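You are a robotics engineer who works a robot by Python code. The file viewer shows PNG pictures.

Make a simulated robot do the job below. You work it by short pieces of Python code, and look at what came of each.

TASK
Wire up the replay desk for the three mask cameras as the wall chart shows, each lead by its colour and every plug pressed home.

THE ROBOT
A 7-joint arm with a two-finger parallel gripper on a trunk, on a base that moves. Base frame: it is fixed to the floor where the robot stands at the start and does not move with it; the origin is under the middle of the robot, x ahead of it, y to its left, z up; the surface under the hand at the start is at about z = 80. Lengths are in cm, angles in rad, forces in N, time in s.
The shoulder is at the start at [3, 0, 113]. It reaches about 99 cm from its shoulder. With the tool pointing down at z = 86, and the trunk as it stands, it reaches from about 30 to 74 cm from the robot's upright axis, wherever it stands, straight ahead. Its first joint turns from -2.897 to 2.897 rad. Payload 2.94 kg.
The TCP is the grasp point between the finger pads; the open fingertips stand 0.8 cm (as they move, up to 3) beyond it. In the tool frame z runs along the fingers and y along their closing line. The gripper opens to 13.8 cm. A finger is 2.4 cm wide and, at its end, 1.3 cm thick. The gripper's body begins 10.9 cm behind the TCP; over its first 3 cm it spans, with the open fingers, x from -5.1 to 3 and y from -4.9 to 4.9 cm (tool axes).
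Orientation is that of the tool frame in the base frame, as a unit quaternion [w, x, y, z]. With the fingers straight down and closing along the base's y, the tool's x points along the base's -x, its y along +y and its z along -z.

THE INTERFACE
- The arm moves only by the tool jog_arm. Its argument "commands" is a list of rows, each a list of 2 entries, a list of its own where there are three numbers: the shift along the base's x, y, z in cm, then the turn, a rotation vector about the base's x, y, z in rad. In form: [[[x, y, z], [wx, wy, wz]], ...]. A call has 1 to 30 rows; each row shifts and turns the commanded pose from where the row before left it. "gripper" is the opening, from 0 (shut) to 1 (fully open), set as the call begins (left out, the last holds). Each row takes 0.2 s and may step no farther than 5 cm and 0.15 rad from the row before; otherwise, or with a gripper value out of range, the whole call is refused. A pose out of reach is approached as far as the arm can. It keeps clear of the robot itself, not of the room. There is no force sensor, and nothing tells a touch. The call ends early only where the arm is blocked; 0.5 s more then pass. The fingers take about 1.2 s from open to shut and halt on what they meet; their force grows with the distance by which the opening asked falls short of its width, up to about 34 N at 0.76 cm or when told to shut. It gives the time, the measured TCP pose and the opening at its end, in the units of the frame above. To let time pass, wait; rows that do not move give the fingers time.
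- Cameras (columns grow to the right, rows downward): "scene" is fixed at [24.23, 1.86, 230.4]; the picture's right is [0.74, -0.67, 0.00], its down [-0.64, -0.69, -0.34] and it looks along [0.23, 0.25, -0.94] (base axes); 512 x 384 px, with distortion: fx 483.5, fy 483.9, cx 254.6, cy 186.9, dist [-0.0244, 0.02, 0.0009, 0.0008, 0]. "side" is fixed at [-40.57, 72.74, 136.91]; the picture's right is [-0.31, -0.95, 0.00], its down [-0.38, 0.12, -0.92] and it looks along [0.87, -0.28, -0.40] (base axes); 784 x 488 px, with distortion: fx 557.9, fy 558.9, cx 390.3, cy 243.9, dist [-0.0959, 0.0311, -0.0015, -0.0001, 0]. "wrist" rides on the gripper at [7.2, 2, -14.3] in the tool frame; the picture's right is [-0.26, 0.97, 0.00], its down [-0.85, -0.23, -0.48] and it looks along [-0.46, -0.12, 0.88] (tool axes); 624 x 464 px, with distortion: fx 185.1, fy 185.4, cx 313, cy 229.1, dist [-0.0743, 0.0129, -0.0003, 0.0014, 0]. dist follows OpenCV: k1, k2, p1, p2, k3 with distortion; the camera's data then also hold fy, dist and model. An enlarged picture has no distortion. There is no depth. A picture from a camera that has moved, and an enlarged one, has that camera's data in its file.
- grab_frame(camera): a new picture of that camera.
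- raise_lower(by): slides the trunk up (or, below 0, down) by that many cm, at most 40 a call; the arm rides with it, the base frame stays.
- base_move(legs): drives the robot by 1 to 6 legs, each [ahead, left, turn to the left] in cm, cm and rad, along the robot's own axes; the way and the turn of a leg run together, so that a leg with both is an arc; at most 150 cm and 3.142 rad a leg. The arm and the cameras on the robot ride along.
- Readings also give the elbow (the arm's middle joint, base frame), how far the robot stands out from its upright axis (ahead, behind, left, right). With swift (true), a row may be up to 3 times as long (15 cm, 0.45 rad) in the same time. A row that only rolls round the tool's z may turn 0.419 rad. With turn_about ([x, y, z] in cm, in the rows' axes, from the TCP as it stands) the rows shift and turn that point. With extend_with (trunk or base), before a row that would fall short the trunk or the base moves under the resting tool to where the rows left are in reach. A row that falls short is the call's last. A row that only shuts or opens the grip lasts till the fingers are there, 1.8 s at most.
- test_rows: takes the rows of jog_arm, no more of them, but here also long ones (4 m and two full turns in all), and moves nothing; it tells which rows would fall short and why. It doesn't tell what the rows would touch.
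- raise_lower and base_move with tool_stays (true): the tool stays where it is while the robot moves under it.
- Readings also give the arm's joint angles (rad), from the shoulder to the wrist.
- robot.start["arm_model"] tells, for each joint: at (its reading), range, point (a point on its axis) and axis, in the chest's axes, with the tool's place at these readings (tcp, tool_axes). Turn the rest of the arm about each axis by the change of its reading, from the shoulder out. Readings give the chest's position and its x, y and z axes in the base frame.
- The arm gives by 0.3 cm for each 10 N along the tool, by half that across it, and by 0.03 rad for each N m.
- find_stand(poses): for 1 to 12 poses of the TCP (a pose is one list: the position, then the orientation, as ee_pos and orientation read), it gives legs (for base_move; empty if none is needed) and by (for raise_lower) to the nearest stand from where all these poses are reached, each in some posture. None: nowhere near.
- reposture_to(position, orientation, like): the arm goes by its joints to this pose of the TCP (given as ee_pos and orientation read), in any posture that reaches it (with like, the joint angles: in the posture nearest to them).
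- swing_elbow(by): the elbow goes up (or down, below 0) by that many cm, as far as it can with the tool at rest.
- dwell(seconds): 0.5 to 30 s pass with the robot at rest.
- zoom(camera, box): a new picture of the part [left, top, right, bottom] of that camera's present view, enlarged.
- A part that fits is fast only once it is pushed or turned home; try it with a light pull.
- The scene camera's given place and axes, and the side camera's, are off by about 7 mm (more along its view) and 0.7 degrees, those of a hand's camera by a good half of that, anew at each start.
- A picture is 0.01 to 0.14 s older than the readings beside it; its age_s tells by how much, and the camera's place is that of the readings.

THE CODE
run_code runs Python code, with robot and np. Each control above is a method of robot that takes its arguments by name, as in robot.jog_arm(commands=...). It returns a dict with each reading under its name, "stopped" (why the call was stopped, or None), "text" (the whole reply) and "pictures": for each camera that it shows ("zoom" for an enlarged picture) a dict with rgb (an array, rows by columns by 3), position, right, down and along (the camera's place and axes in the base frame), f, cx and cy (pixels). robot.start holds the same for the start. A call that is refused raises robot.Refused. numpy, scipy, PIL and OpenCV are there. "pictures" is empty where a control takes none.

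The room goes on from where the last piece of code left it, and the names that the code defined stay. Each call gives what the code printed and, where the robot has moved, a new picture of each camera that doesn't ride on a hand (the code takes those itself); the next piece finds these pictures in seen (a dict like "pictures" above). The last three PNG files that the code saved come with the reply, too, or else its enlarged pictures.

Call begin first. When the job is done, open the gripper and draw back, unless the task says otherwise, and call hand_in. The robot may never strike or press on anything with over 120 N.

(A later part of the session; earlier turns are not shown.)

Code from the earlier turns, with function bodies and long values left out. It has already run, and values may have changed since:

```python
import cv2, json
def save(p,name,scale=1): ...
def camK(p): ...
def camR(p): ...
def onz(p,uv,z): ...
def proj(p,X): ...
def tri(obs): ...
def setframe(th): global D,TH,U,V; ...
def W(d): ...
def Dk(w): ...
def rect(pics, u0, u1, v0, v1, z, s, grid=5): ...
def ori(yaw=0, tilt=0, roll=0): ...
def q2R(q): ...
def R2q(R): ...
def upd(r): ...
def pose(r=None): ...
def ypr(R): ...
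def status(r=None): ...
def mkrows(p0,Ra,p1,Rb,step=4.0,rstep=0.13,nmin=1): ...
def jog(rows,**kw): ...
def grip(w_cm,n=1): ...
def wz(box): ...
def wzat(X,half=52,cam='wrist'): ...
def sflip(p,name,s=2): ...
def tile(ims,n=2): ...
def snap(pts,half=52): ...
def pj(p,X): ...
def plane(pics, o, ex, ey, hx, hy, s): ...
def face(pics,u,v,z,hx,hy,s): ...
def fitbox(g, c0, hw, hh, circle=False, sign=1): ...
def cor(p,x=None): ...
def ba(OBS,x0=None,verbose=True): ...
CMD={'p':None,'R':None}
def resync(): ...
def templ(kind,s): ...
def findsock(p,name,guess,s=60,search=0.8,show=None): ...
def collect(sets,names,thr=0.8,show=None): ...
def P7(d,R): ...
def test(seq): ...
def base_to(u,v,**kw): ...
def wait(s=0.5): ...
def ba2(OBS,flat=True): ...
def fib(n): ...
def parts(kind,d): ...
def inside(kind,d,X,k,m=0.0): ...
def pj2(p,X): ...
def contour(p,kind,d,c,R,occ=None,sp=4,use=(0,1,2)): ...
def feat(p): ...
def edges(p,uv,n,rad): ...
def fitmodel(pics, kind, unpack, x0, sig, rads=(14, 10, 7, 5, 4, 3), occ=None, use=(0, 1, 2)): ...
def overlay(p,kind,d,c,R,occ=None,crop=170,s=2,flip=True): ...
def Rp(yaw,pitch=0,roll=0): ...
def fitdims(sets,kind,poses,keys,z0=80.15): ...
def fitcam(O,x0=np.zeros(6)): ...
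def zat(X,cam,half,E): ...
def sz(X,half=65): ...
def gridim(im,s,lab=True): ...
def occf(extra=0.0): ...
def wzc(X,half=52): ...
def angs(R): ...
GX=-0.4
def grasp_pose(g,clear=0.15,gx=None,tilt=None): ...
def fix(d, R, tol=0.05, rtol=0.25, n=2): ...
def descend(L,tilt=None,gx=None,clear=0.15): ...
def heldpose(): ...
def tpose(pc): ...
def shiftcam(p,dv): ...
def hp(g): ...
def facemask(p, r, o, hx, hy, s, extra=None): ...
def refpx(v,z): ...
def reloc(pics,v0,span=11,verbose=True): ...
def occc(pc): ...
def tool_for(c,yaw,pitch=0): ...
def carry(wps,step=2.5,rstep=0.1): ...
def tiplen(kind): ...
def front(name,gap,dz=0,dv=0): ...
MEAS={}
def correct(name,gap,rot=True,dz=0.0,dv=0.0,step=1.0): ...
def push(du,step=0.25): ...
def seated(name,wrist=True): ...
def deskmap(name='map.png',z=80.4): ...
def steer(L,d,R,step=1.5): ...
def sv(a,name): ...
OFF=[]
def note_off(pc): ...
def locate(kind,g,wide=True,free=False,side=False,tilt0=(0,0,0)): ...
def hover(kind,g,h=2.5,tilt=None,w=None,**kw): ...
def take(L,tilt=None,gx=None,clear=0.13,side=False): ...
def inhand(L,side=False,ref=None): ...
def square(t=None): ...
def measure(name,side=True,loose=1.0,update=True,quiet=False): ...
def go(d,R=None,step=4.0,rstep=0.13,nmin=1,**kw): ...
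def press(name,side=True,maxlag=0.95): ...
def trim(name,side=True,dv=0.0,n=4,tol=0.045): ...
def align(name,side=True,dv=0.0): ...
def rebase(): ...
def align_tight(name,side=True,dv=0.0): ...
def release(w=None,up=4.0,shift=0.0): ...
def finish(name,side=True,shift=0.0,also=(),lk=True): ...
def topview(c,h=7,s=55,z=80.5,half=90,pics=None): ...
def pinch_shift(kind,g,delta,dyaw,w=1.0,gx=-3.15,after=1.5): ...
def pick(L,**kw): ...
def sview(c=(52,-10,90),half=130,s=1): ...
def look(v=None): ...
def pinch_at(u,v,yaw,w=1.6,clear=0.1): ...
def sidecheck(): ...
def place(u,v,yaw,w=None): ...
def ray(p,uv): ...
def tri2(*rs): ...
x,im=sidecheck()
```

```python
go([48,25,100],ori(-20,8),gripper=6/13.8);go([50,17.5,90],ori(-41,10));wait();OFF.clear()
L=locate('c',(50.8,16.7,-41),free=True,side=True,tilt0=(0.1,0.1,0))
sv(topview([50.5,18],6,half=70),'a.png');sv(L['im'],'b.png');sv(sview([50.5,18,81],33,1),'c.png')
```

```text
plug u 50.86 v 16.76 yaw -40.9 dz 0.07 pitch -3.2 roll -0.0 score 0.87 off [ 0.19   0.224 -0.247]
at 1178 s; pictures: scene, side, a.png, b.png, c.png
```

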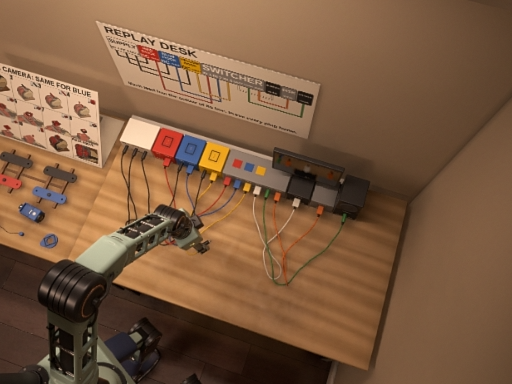

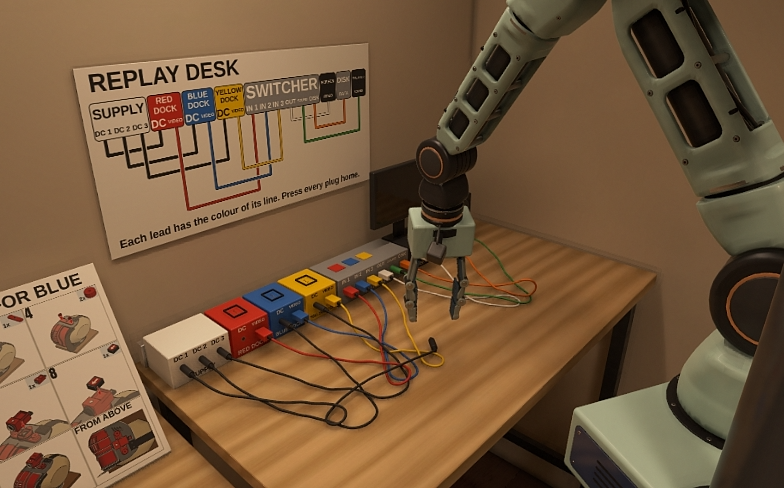

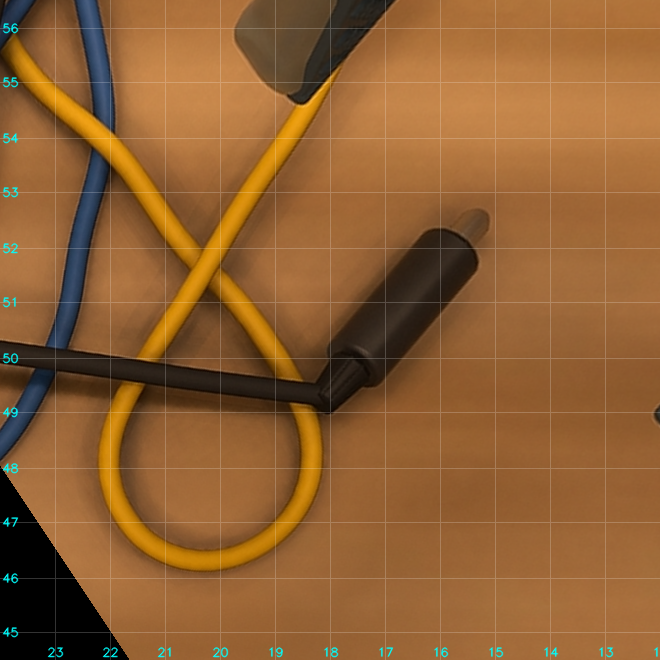

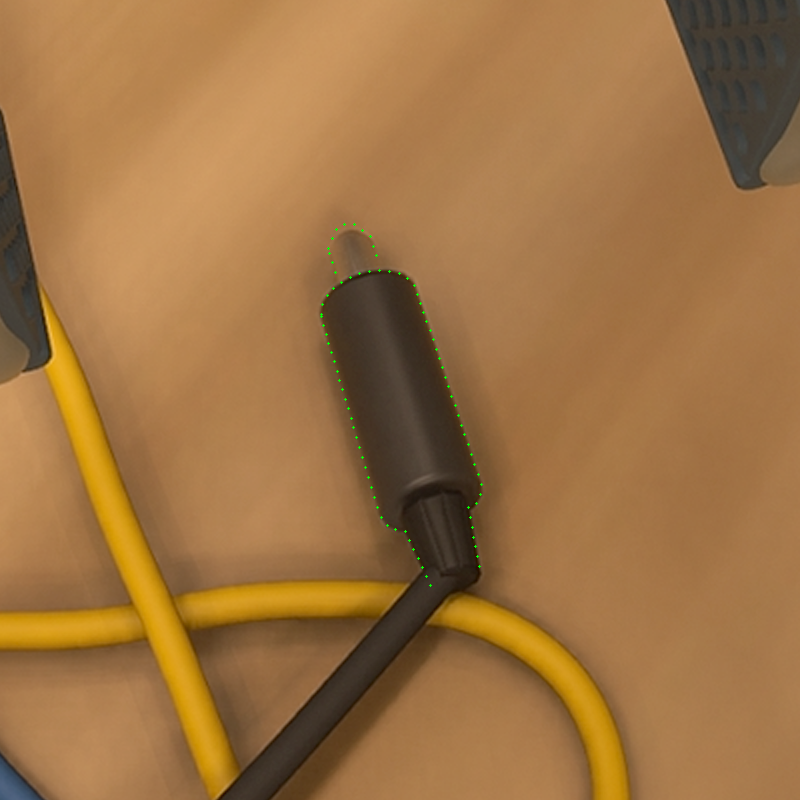

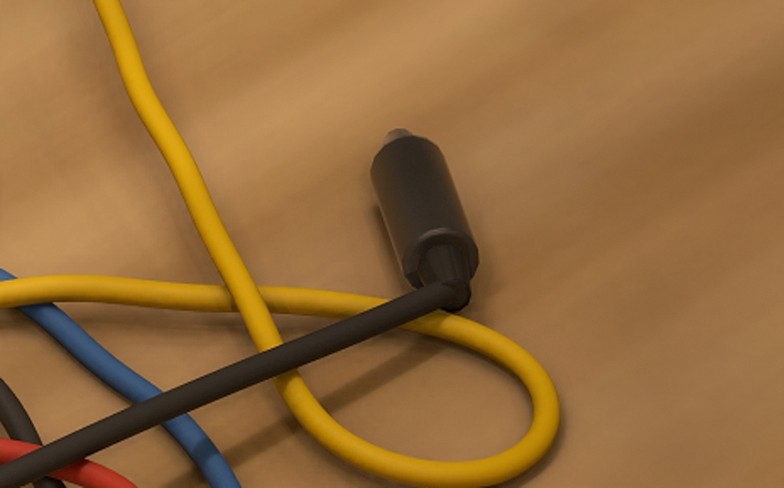

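```python
print(GX)
g=L['g']
d,R=grasp_pose(g,gx=0.7);go(d+[0,0,2.5],R,gripper=2.2/13.8);wait();OFF.clear()
L=locate('c',g,free=True,wide=False,tilt0=L['x'][3:])
pick(L,clear=0.1,gx=0.7)
place(52.6,14.0,-50)
go(Dk(CMD['p'])+[-1,1,0],gripper=6/13.8);wait()
sv(topview([52,15.5],6,half=70),'a.png');deskmap()
```

```text
-0.4
plug u 50.91 v 16.81 yaw -40.7 dz 0.03 pitch -3.4 roll -0.0 score 0.75 off [ 0.178  0.323 -0.179]
plug u 50.95 v 16.86 yaw -40.8 dz 0.06 pitch -3.7 roll 0.0 score 0.75 off [ 0.145  0.187 -0.232]
plug u 50.89 v 16.89 yaw -41.2 dz 0.19 pitch -5.3 roll -0.0 score 0.76 off [ 0.032  0.122 -0.099]
in hand [0.702 0.047 2.366] world [50.831 16.971 80.805] ypr [-41.302  -5.271  -0.012] tool [-41.579  11.768  -0.074] [ 0.34 88.  ] w 1.22
in hand [0.711 0.044 2.361] world [50.75  16.783 83.163] ypr [-41.611  -5.162  -0.2  ] tool [-41.662  11.843  -0.241] [ 0.42 87.  ] w 1.22
pitch in jaws 17.0, tool tilt 11.8
Traceback (most recent call last):
  File "code126", line 5, in <module>
    pick(L,clear=0.1,gx=0.7)
    ~~~~^^^^^^^^^^^^^^^^^^^^
  File "code52", line 8, in pick
    assert abs(HELD['c'][2]-2.8)<0.25 and abs(HELD['c'][1])<0.15,HELD['c']
           ^^^^^^^^^^^^^^^^^^^^^^^^^^^^^^^^^^^^^^^^^^^^^^^^^^^^^
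AssertionError: [0.711 0.044 2.361]
at 1185 s; pictures: scene, side, b.png
```

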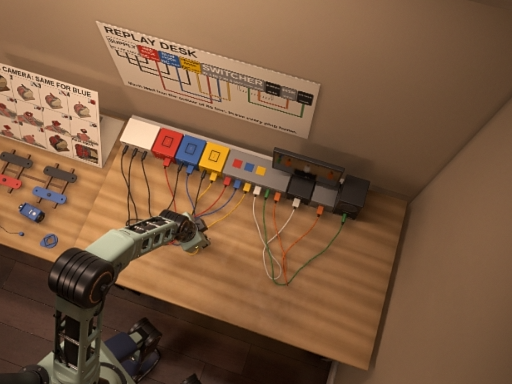

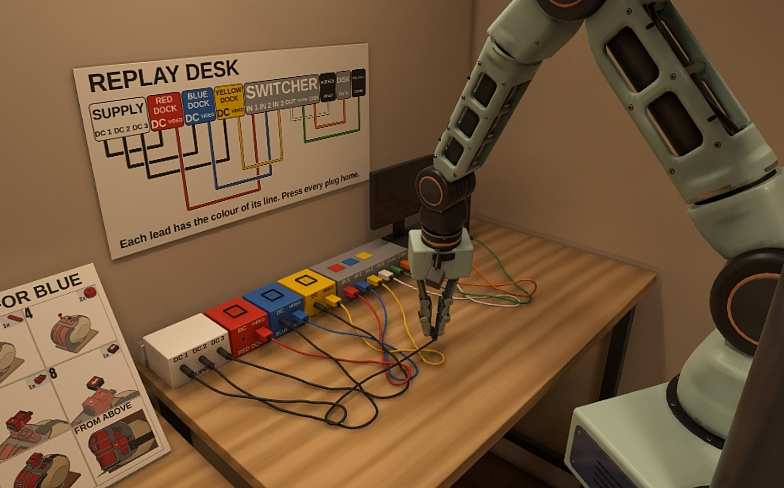

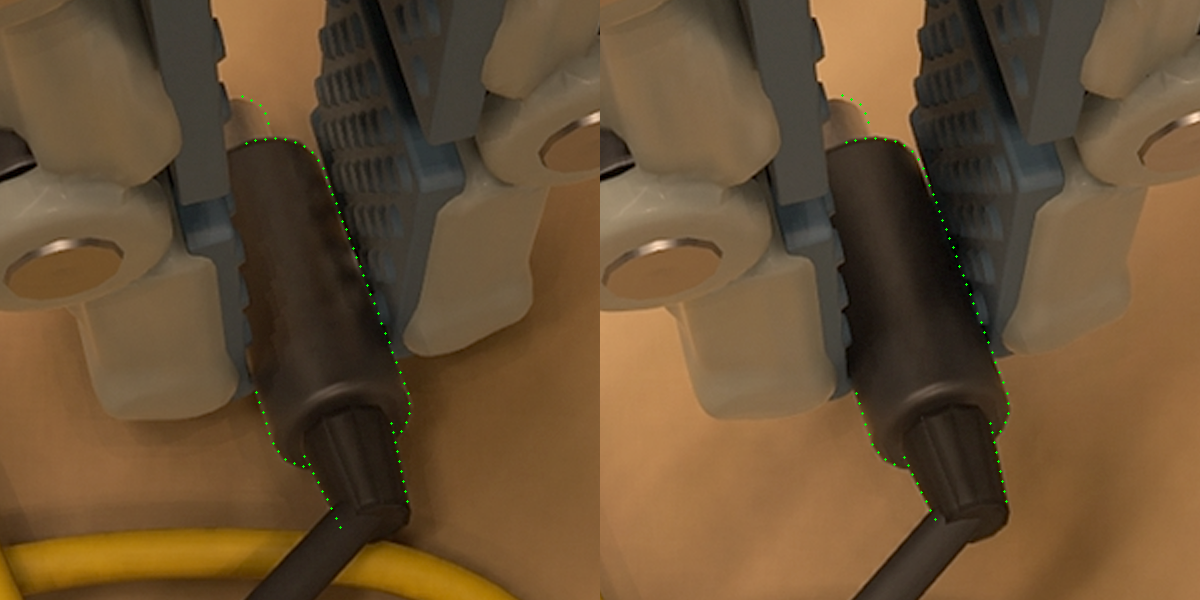

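```python
rebase()
d,R=grasp_pose((52.8,13.8,-55),clear=0.15,gx=0.7)
go(d+[0,0,2.0],R,step=1.0);wait();OFF.clear();note_off(wzc(heldpose()[0]))
go(d+[0,0,0.6]-Dk(np.mean(OFF,0)),R,step=0.7);wait();note_off(wzc(heldpose()[0]))
go(d-Dk(np.mean(OFF,0)),R,step=0.3);wait();grip(2.2);go(Dk(CMD['p'])+[0,0,3],step=1);OFF.clear()
go(Dk(CMD['p'])+[-1,1,3],gripper=6/13.8);wait()
sv(topview([52,15.5],6,half=70),'a.png');deskmap()
```

```text
at 1192 s; pictures: scene, side, a.png, map.png
```

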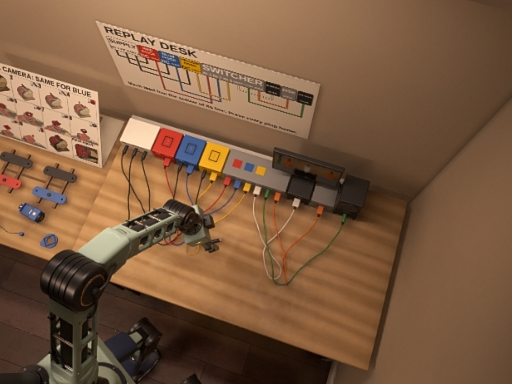

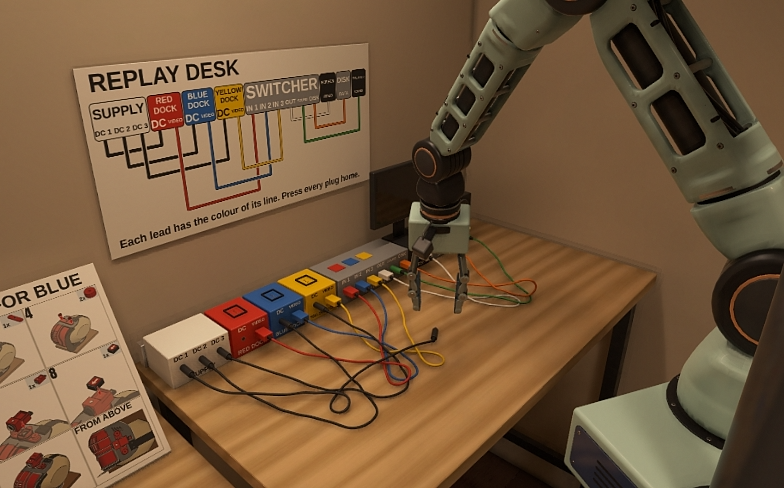

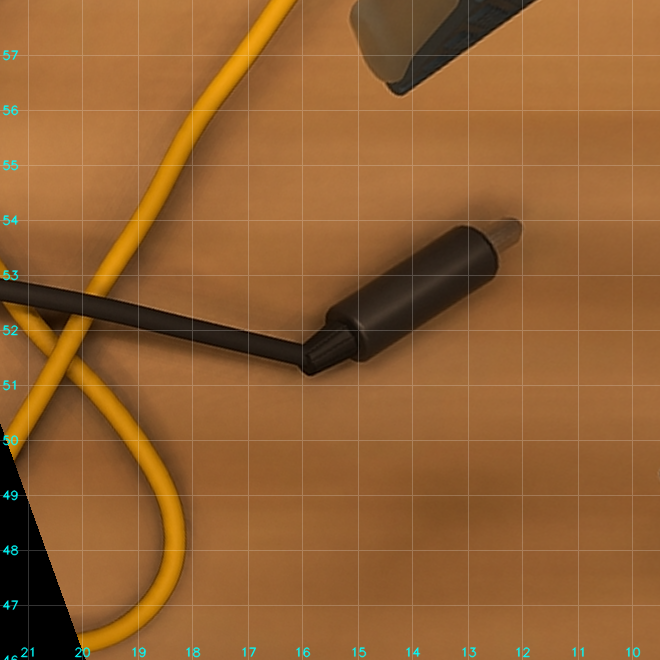

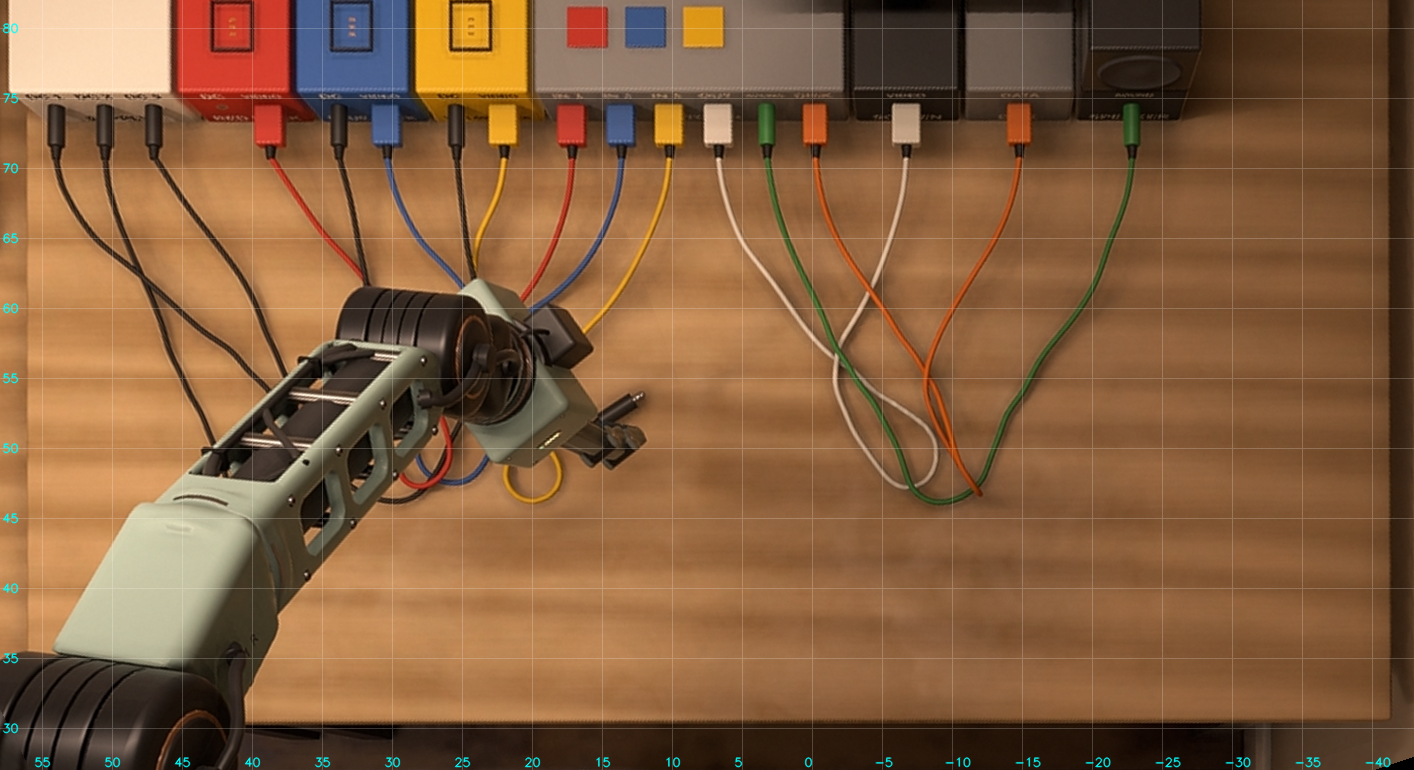

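```python
L=hover('c',(52.65,14.0,-56),w=2.3)
pick(L,clear=0.1)
carry([(54,18,92,-50),(56,26,101,0),(59,33,98,45)],step=1.5);wait()
x,im=sidecheck();sv(im,'a.png')
carry([(63,39,93,10),front('RDC',3.6,3.0)],step=1.5);wait();status();deskmap()
```

```text
plug u 52.73 v 14.07 yaw -57.0 dz -0.00 pitch -0.2 roll -0.0 score 0.80 off [-0.053  0.009  0.036]
plug u 52.70 v 14.00 yaw -56.8 dz -0.00 pitch -0.3 roll 0.0 score 0.81 off [-0.065 -0.014  0.18 ]
plug u 52.74 v 13.89 yaw -57.1 dz 0.00 pitch -0.3 roll 0.0 score 0.82 off [ 0.016 -0.078  0.213]
in hand [-0.37   0.04   2.785] world [52.755 13.986 80.604] ypr [-56.775  -0.279   0.001] tool [-57.036  12.03    0.33 ] [ 0.29 57.  ] w 1.16
in hand [-0.372  0.031  2.782] world [52.778 14.004 83.053] ypr [-56.854  -0.363  -0.261] tool [-56.901  11.897   0.068] [ 0.26 38.  ] w 1.16
pitch in jaws 12.3, tool tilt 11.9
sidecheck slip [-0.006 -0.004  0.   ] [ 0.     0.314 -0.311] +- [0.006 0.487 0.256] cam diff [-0.074 -0.055 -0.042] [  0.41 113.  ]
t=1210.3 desk [66.384 41.247 88.93 ] yaw/tilt/roll [-0.03 11.97 -0.02] w 1.13 q [-0.78, 0.873, -0.031, 1.321, -0.04, 0.747, 0.288] elbow [ 31.  34. 133.]
at 1210 s; pictures: scene, side, b.png, a.png, map.png
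```

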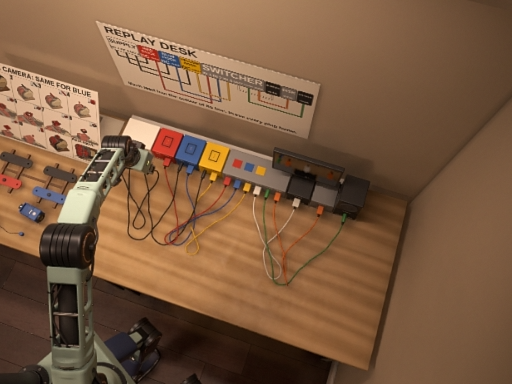

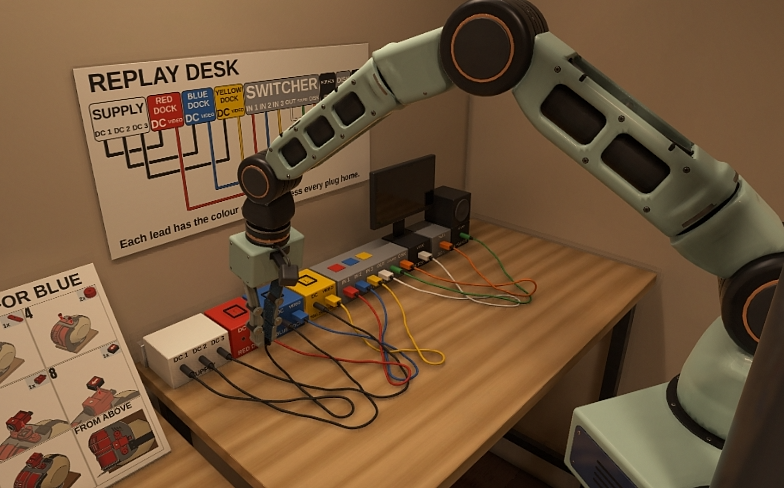

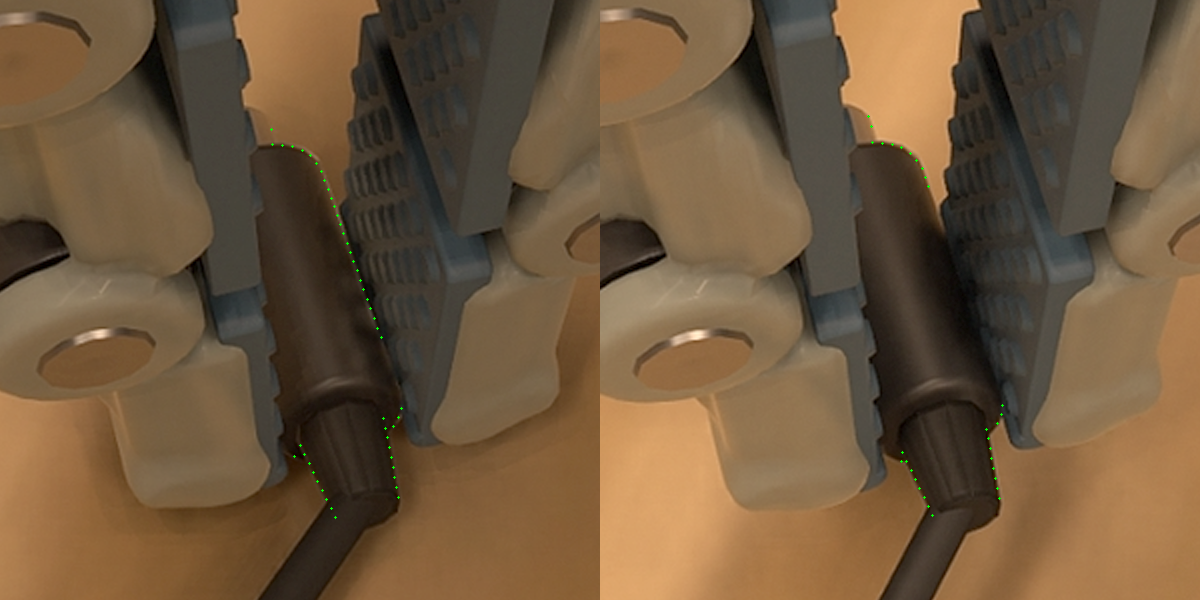

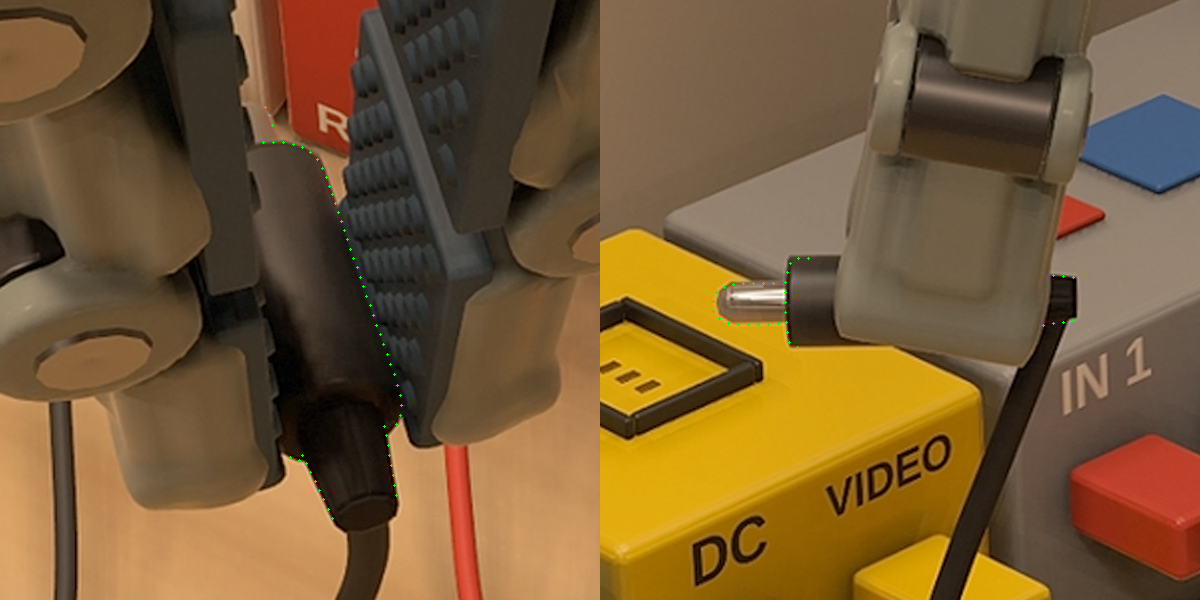

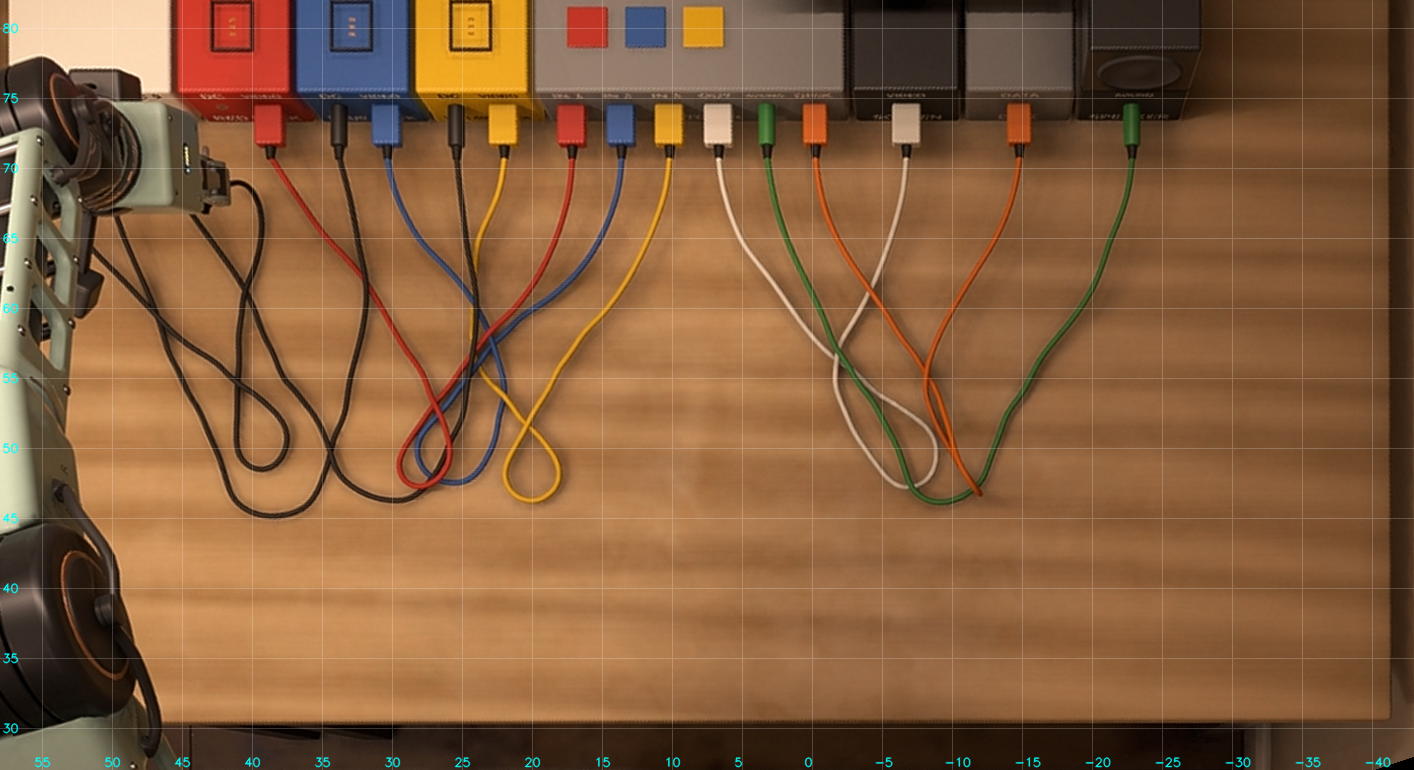

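```python
a=sview([66,41,84],55,1)
carry([front('RDC',1.0,3.2)],step=1.0);wait();b=sview([66,41,84],55,1)
carry([front('RDC',1.8,2.0),front('RDC',2.2,0.0)],step=0.8);wait();c=sview([66,41,84],55,1)
measure('RDC')
sv(tile([a,b,c,cv2.resize(MEAS['im'][:, :680],(a.shape[1],a.shape[0]))],2),'a.png')
```

```text
RDC tip [-2.171  0.11   0.017] ypr [-0.2  0.4  0. ] slip [ 0.01  0.   -0.01] [-0.  -0.3 -0.2] n 33 [ 0.75 57.  ] off [0.01 0.12 0.  ]
at 1213 s; pictures: scene, side, a.png
```

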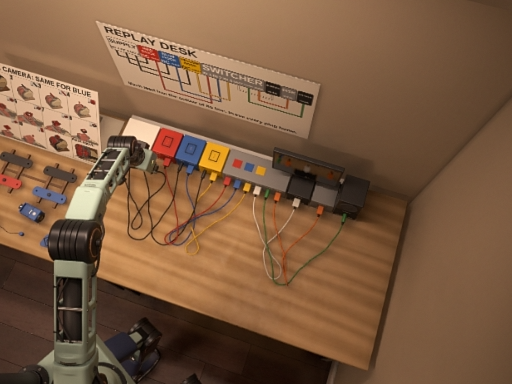

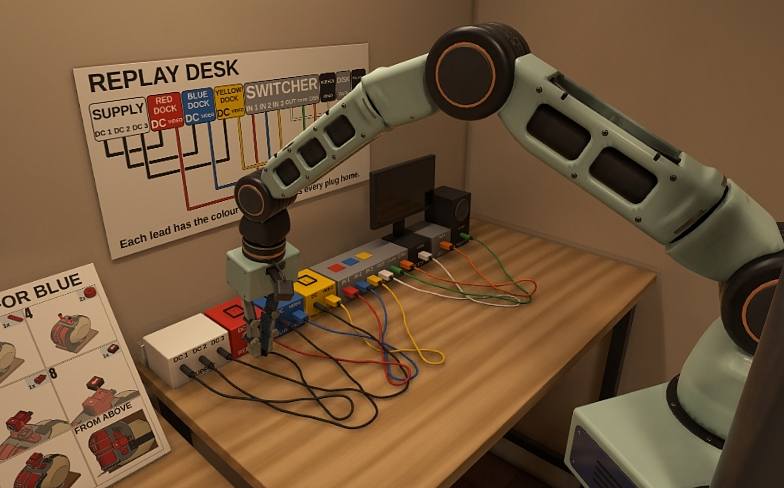

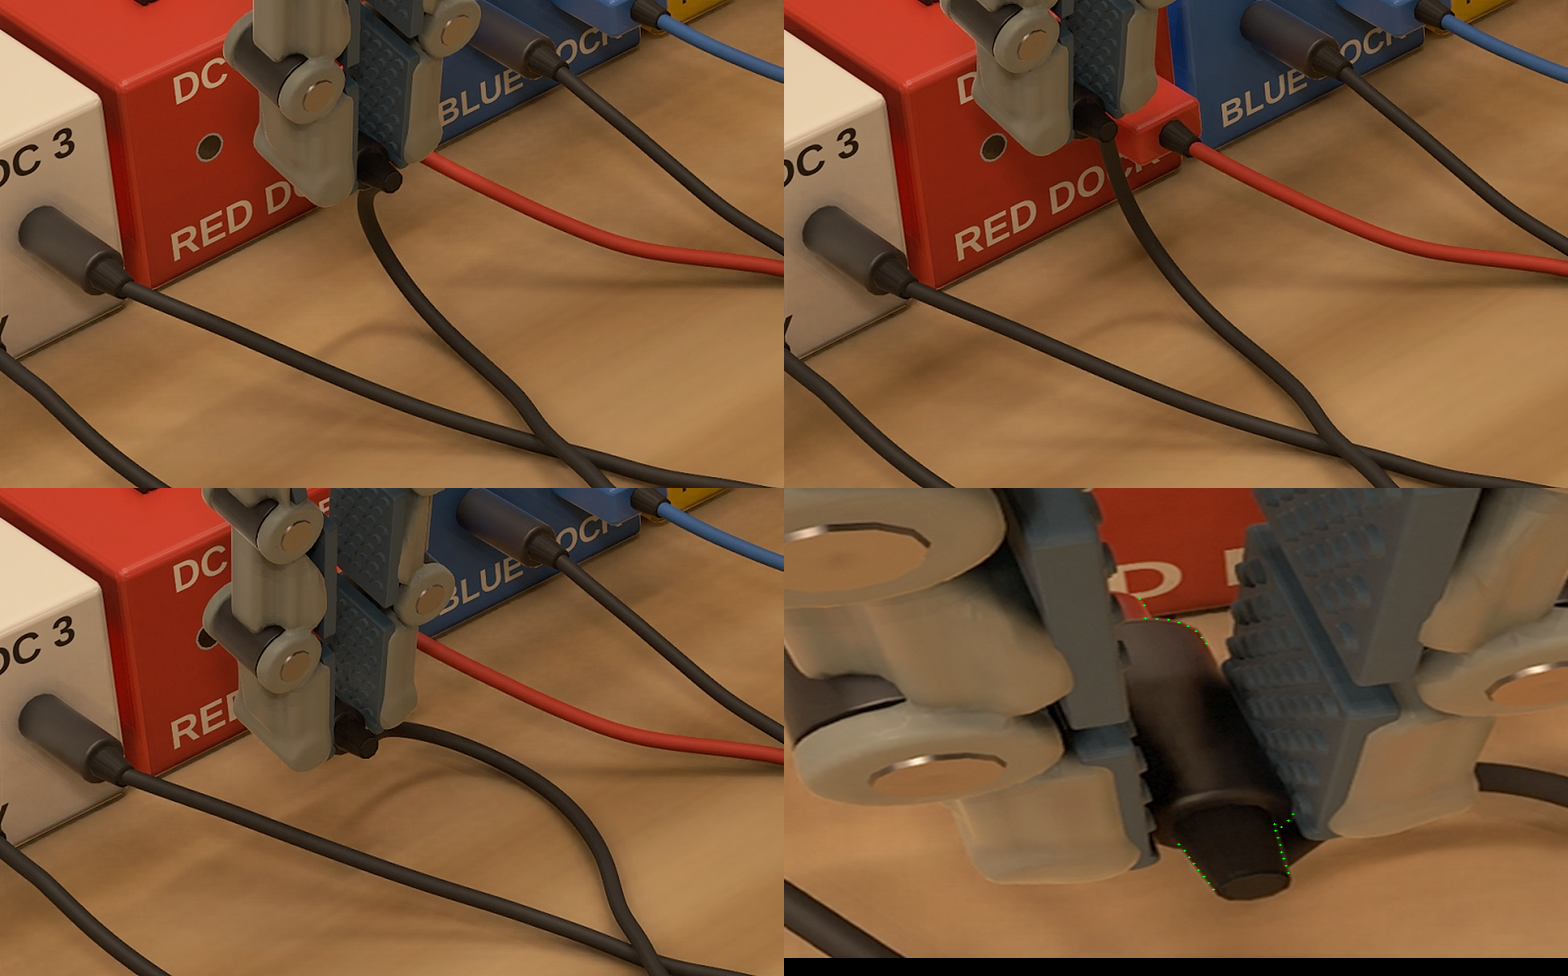

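```python
align_tight('RDC');sv(MEAS['im'],'a.png')
```

```text
RDC tip [-2.162  0.11   0.009] ypr [-0.2  0.4  0. ] slip [ 0.01  0.   -0.01] [ 0.  -0.3 -0.2] n 33 [ 0.7 57. ] off [0.01 0.12 0.  ]
RDC tip [-1.88  -0.015  0.007] ypr [-0.1  0.4  0.1] slip [ 0.01  0.   -0.01] [-0.  -0.3 -0.2] n 31 [ 0.63 58.  ] off [0.02 0.1  0.02]
RDC tip [-0.866  0.076 -0.082] ypr [-0.2  0.4  0. ] slip [ 0.    0.   -0.01] [-0.  -0.3 -0.2] n 34 [ 0.53 56.  ] off [ 0.06  0.2  -0.06]
RDC tip [-0.302 -0.047  0.013] ypr [-0.3  0.4  0. ] slip [ 0.    0.   -0.01] [ 0.  -0.3 -0.3] n 32 [ 0.41 55.  ] off [ 0.05  0.13 -0.01]
RDC tip [-0.331  0.045 -0.097] ypr [-0.3  0.4  0. ] slip [ 0.01  0.   -0.01] [ 0.  -0.3 -0.4] n 33 [ 0.45 55.  ] off [-0.04  0.2  -0.12]
RDC tip [-0.196 -0.022 -0.015] ypr [-0.3  0.4  0.1] slip [ 0.    0.   -0.01] [ 0.  -0.3 -0.3] n 24 [ 0.4 55. ] off [ 0.04  0.16 -0.08]
at 1219 s; pictures: scene, side, a.png
```

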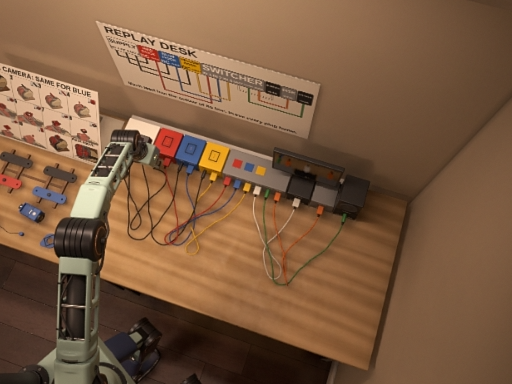

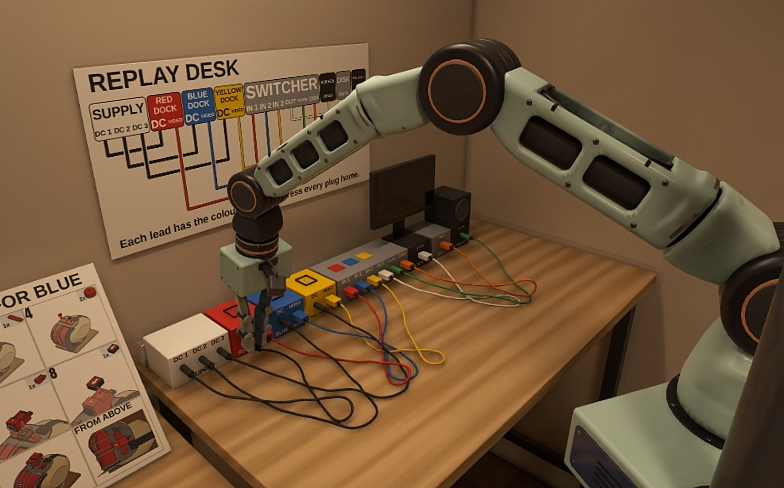

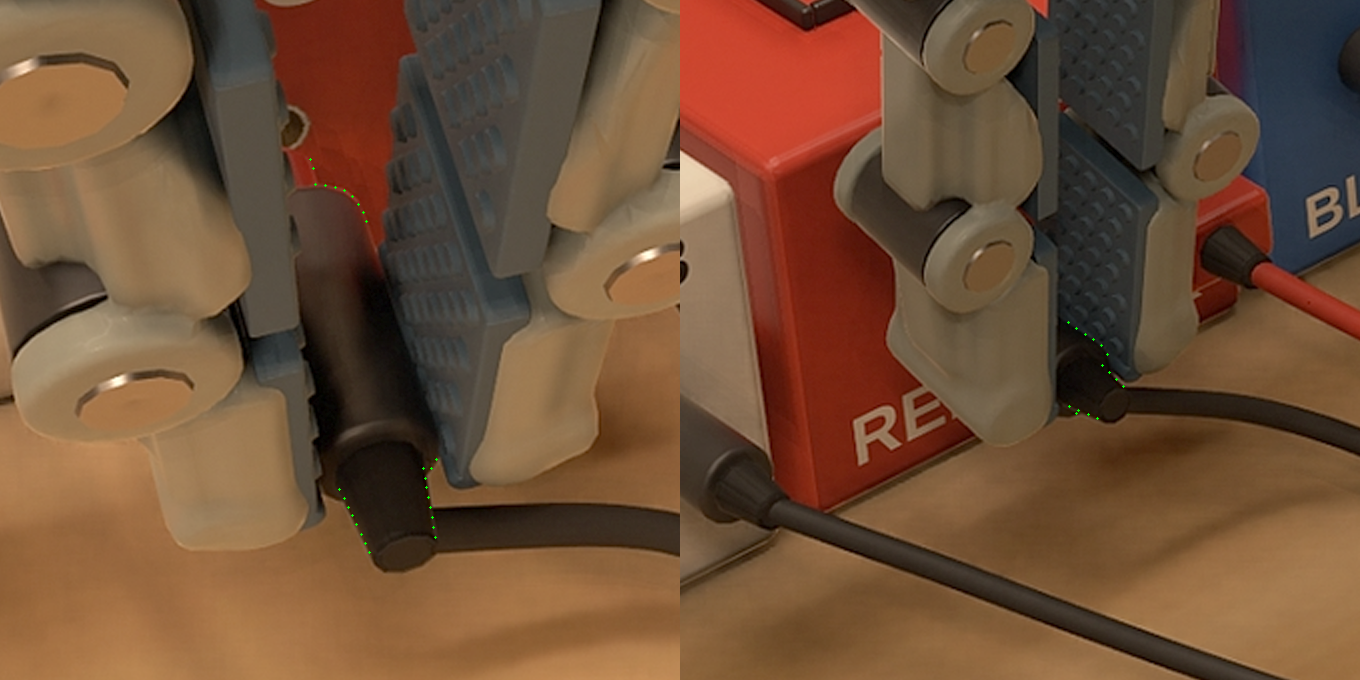

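```python
finish('RDC',shift=0.03,also=('RV',))
```

```text
RDC tip [ 0.228 -0.005  0.013] ypr [-0.1  0.2  0. ] slip [ 0.    0.01 -0.  ] [ 0.  -0.3 -0.1] n 28 [ 0.61 88.  ] off [-0.02  0.16 -0.04]
RDC tip [ 0.412 -0.006 -0.002] ypr [-0.1 -0.1 -0. ] slip [-0.01  0.   -0.  ] [ 0.  -0.1 -0.1] n 29 [ 0.53 86.  ] off [-0.18  0.16 -0.04]
RDC tip [ 0.569 -0.003 -0.018] ypr [-0.  -0.4 -0. ] slip [-0.    0.   -0.01] [ 0.  -0.1 -0.1] n 31 [ 0.47 85.  ] off [-0.35  0.16 -0.03]
RDC tip [ 0.963 -0.007 -0.018] ypr [-0.  -0.4  0.1] slip [ 0.01  0.   -0.01] [ 0.  -0.1 -0.1] n 30 [ 0.56 82.  ] off [-0.31  0.15 -0.02]
RDC tip [ 1.037 -0.011 -0.026] ypr [-0.1 -0.5  0. ] slip [ 0.   -0.   -0.01] [ 0.  -0.1 -0.2] n 32 [ 0.56 78.  ] off [-0.48  0.16 -0.02]
RDC tip [ 1.035 -0.017 -0.019] ypr [-0.1  0.3  0.1] slip [ 0. -0. -0.] [ 0.  -0.1 -0.2] n 32 [ 0.53 77.  ] off [ 0.13  0.15 -0.05]
depth 1.037, under light pull 1.035 (lag -0.08) True
opened 1.46 1.3999999999998636
RDC body offset from home (u,v,z) [ 0.069  0.008 -0.012] ypr [ 0.6  1.2 -0. ] [  0.43 120.  ]
RV body offset from home (u,v,z) [0.014 0.016 0.005] ypr [0.2 0.3 0.3] [  0.39 148.  ]
at 1235 s; pictures: scene, side, a.png, map.png
```

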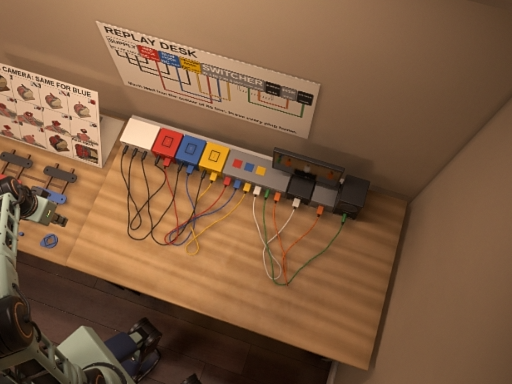

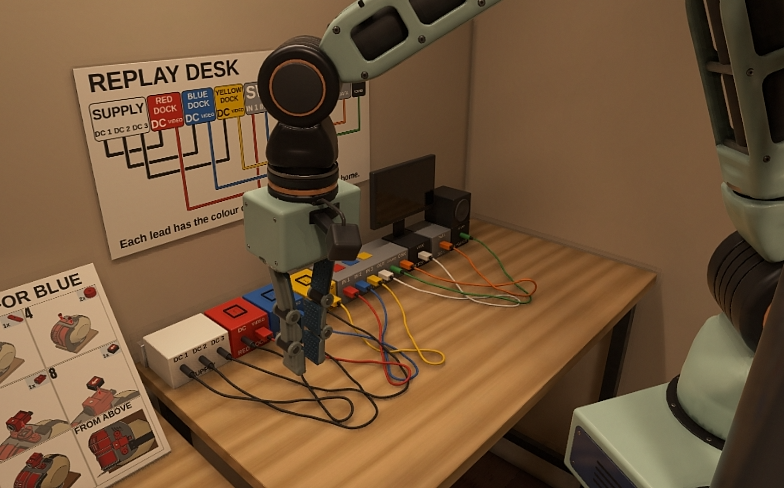

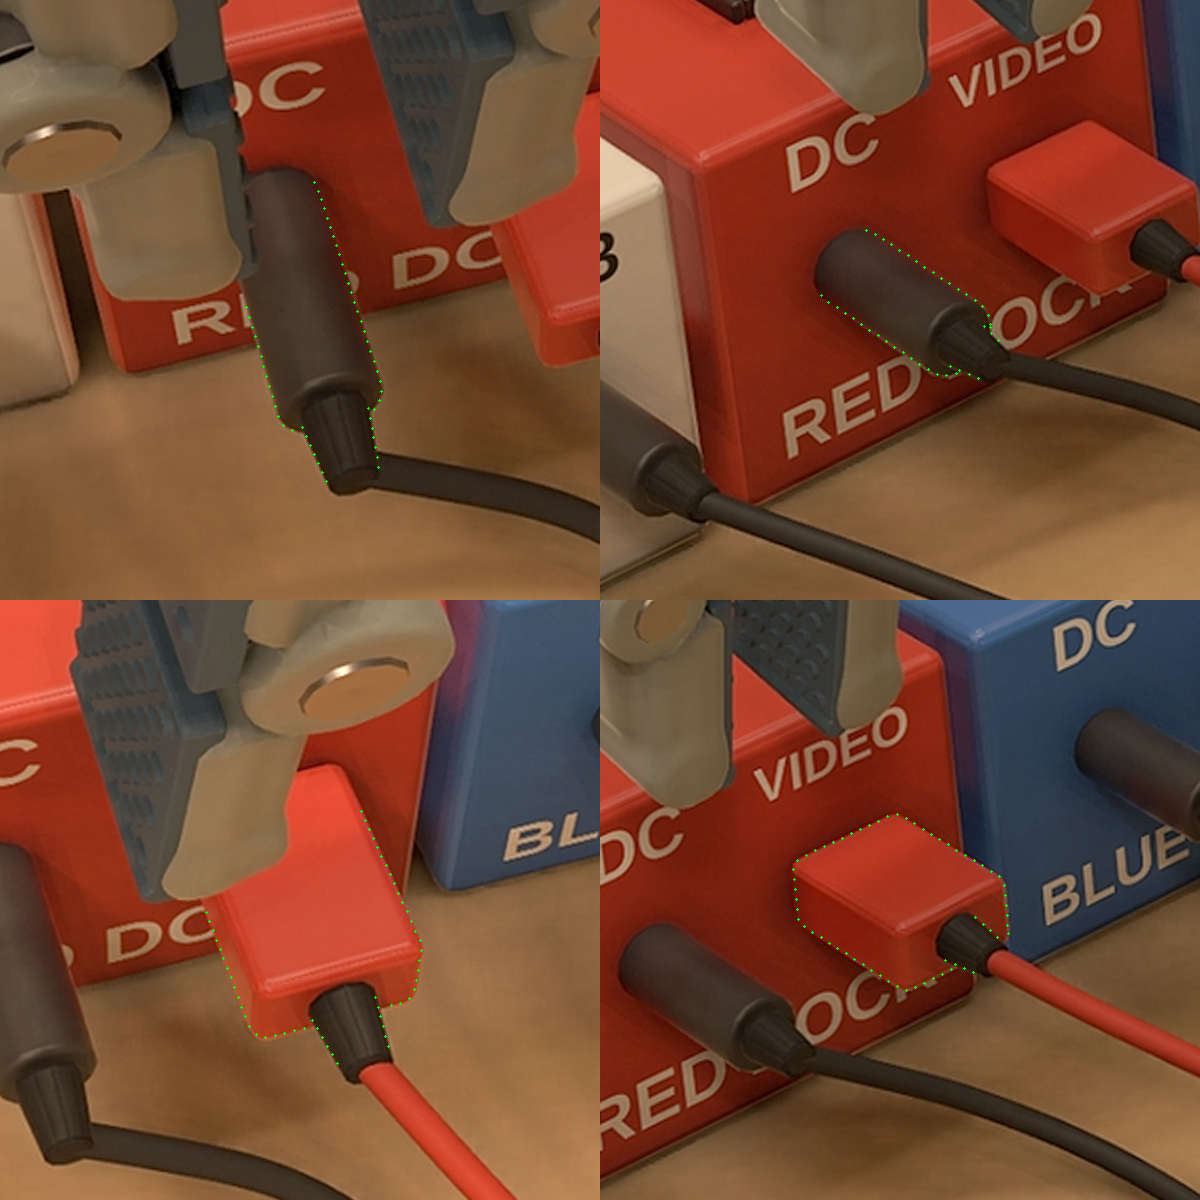

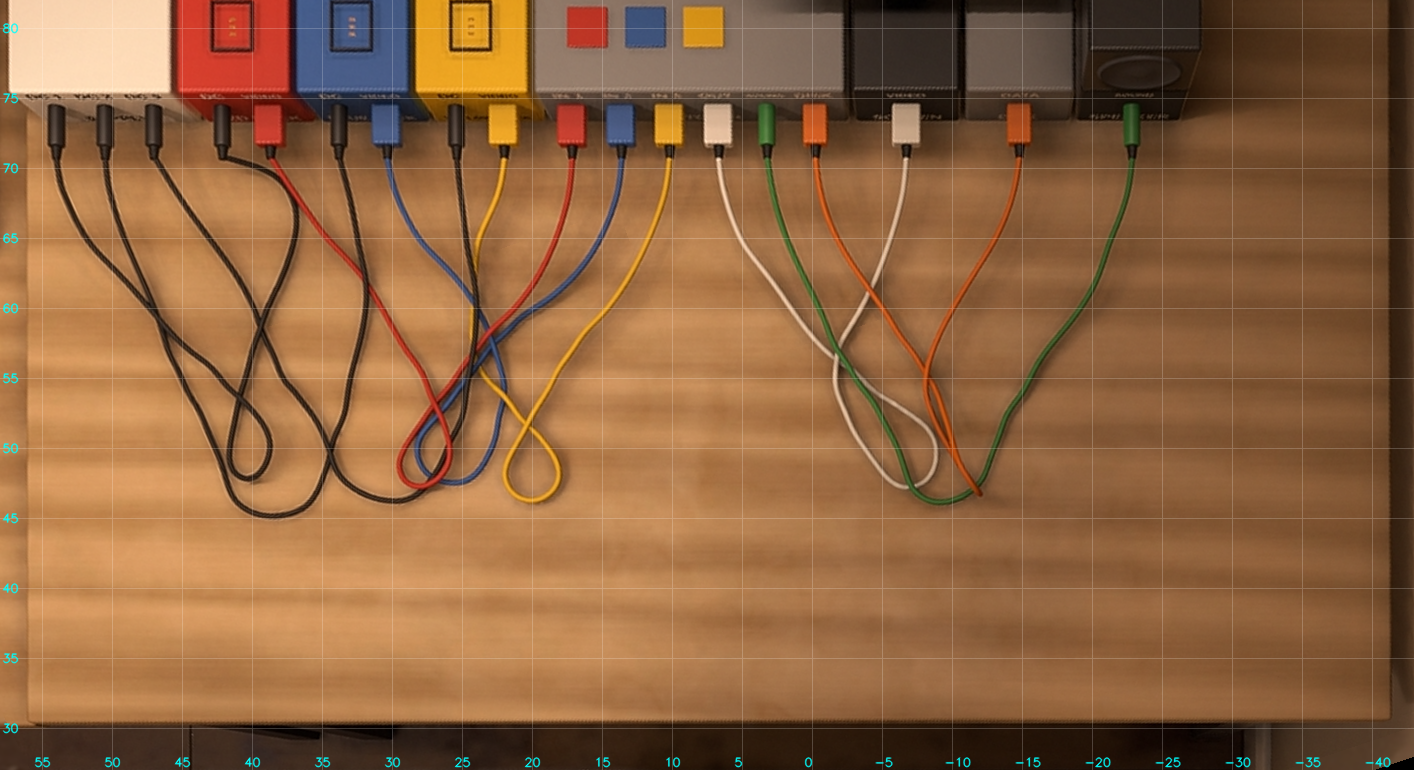

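```python
go([38,20,108],ori(0,5),gripper=1.0);go([38,-2,110],ori(0,5));wait();robot.dwell(seconds=8)
names=['DC1','DC2','DC3','RDC','RV','BDC','BV','YDC','YV','IN1','IN2','IN3','OUT','SND','DSK','SCR','DAT','SPK']
ims=[cv2.resize(seated(n,wrist=False),(320,320),interpolation=cv2.INTER_AREA) for n in names]
sv(tile(ims,6),'a.png')
z=robot.zoom(camera='side',box=[65,35,385,265])['pictures']['zoom'];sv(cv2.resize(np.array(z['rgb']),None,fx=1.8,fy=1.8,interpolation=cv2.INTER_CUBIC),'b.png')
s0=np.array(robot.start['pictures']['scene']['rgb']);s1=np.array(robot.grab_frame(camera='scene')['pictures']['scene']['rgb'])
sv(cv2.resize(np.hstack([s0,s1]),None,fx=1.9,fy=1.9,interpolation=cv2.INTER_CUBIC),'c.png');status()
```

```text
DC1 body offset from home (u,v,z) [ 0.107 -0.02   0.014] ypr [ 0.2 -0.2  0. ] [ 0.25 51.  ]
DC2 body offset from home (u,v,z) [0.077 0.002 0.   ] ypr [-0.   0.2  0. ] [ 0.23 51.  ]
DC3 body offset from home (u,v,z) [ 0.063 -0.02   0.015] ypr [ 0.6 -0.2 -0. ] [ 0.29 51.  ]
RDC body offset from home (u,v,z) [ 0.034  0.006 -0.001] ypr [-0.1  1.1  0. ] [ 0.43 63.  ]
RV body offset from home (u,v,z) [ 0.047  0.017 -0.009] ypr [ 0.2 -0.1 -0.3] [ 0.44 74.  ]
BDC body offset from home (u,v,z) [ 0.107  0.008 -0.004] ypr [-0.1  0.1 -0. ] [ 0.35 48.  ]
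BV body offset from home (u,v,z) [ 0.003  0.015 -0.009] ypr [ 1.   0.5 -0.4] [ 0.49 74.  ]
YDC body offset from home (u,v,z) [ 0.031 -0.007  0.01 ] ypr [-0.7  1.  -0. ] [ 0.66 54.  ]
YV body offset from home (u,v,z) [ 0.01   0.029 -0.041] ypr [-0.9 -1.1  1.2] [ 0.8 66. ]
IN1 body offset from home (u,v,z) [ 0.084  0.008 -0.006] ypr [-0.4 -0.1 -0.1] [ 0.38 51.  ]
IN2 body offset from home (u,v,z) [ 0.053  0.01  -0.008] ypr [ 0.  -0.1 -0.9] [ 0.32 58.  ]
IN3 body offset from home (u,v,z) [ 0.1    0.011 -0.012] ypr [-0.  -0.2  0.2] [ 0.62 48.  ]
OUT body offset from home (u,v,z) [ 0.02   0.004 -0.001] ypr [ 0.3  0.5 -0.5] [ 0.2 64. ]
SND body offset from home (u,v,z) [ 0.073 -0.003  0.007] ypr [-0.2  0.3  0. ] [ 0.16 44.  ]
DSK body offset from home (u,v,z) [ 0.056 -0.007  0.015] ypr [ 0.1  0.3 -0.8] [ 0.3 50. ]
SCR body offset from home (u,v,z) [ 0.035  0.003 -0.001] ypr [ 0.1  0.4 -0.5] [ 0.22 56.  ]
DAT body offset from home (u,v,z) [ 0.064 -0.01   0.024] ypr [ 0.3 -0.  -1. ] [ 0.57 47.  ]
SPK body offset from home (u,v,z) [ 0.051  0.012 -0.02 ] ypr [-0.3  0.7 -0. ] [ 0.38 41.  ]
t=1239.9 desk [ 37.924  -1.838 109.86 ] yaw/tilt/roll [ 0.07  5.09 -0.02] w 13.79 q [-0.113, 0.175, -0.351, 1.813, 0.133, 1.1, -0.785] elbow [ 11.  21. 148.]
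at 1248 s; pictures: scene, side, a.png, b.png, c.png
```

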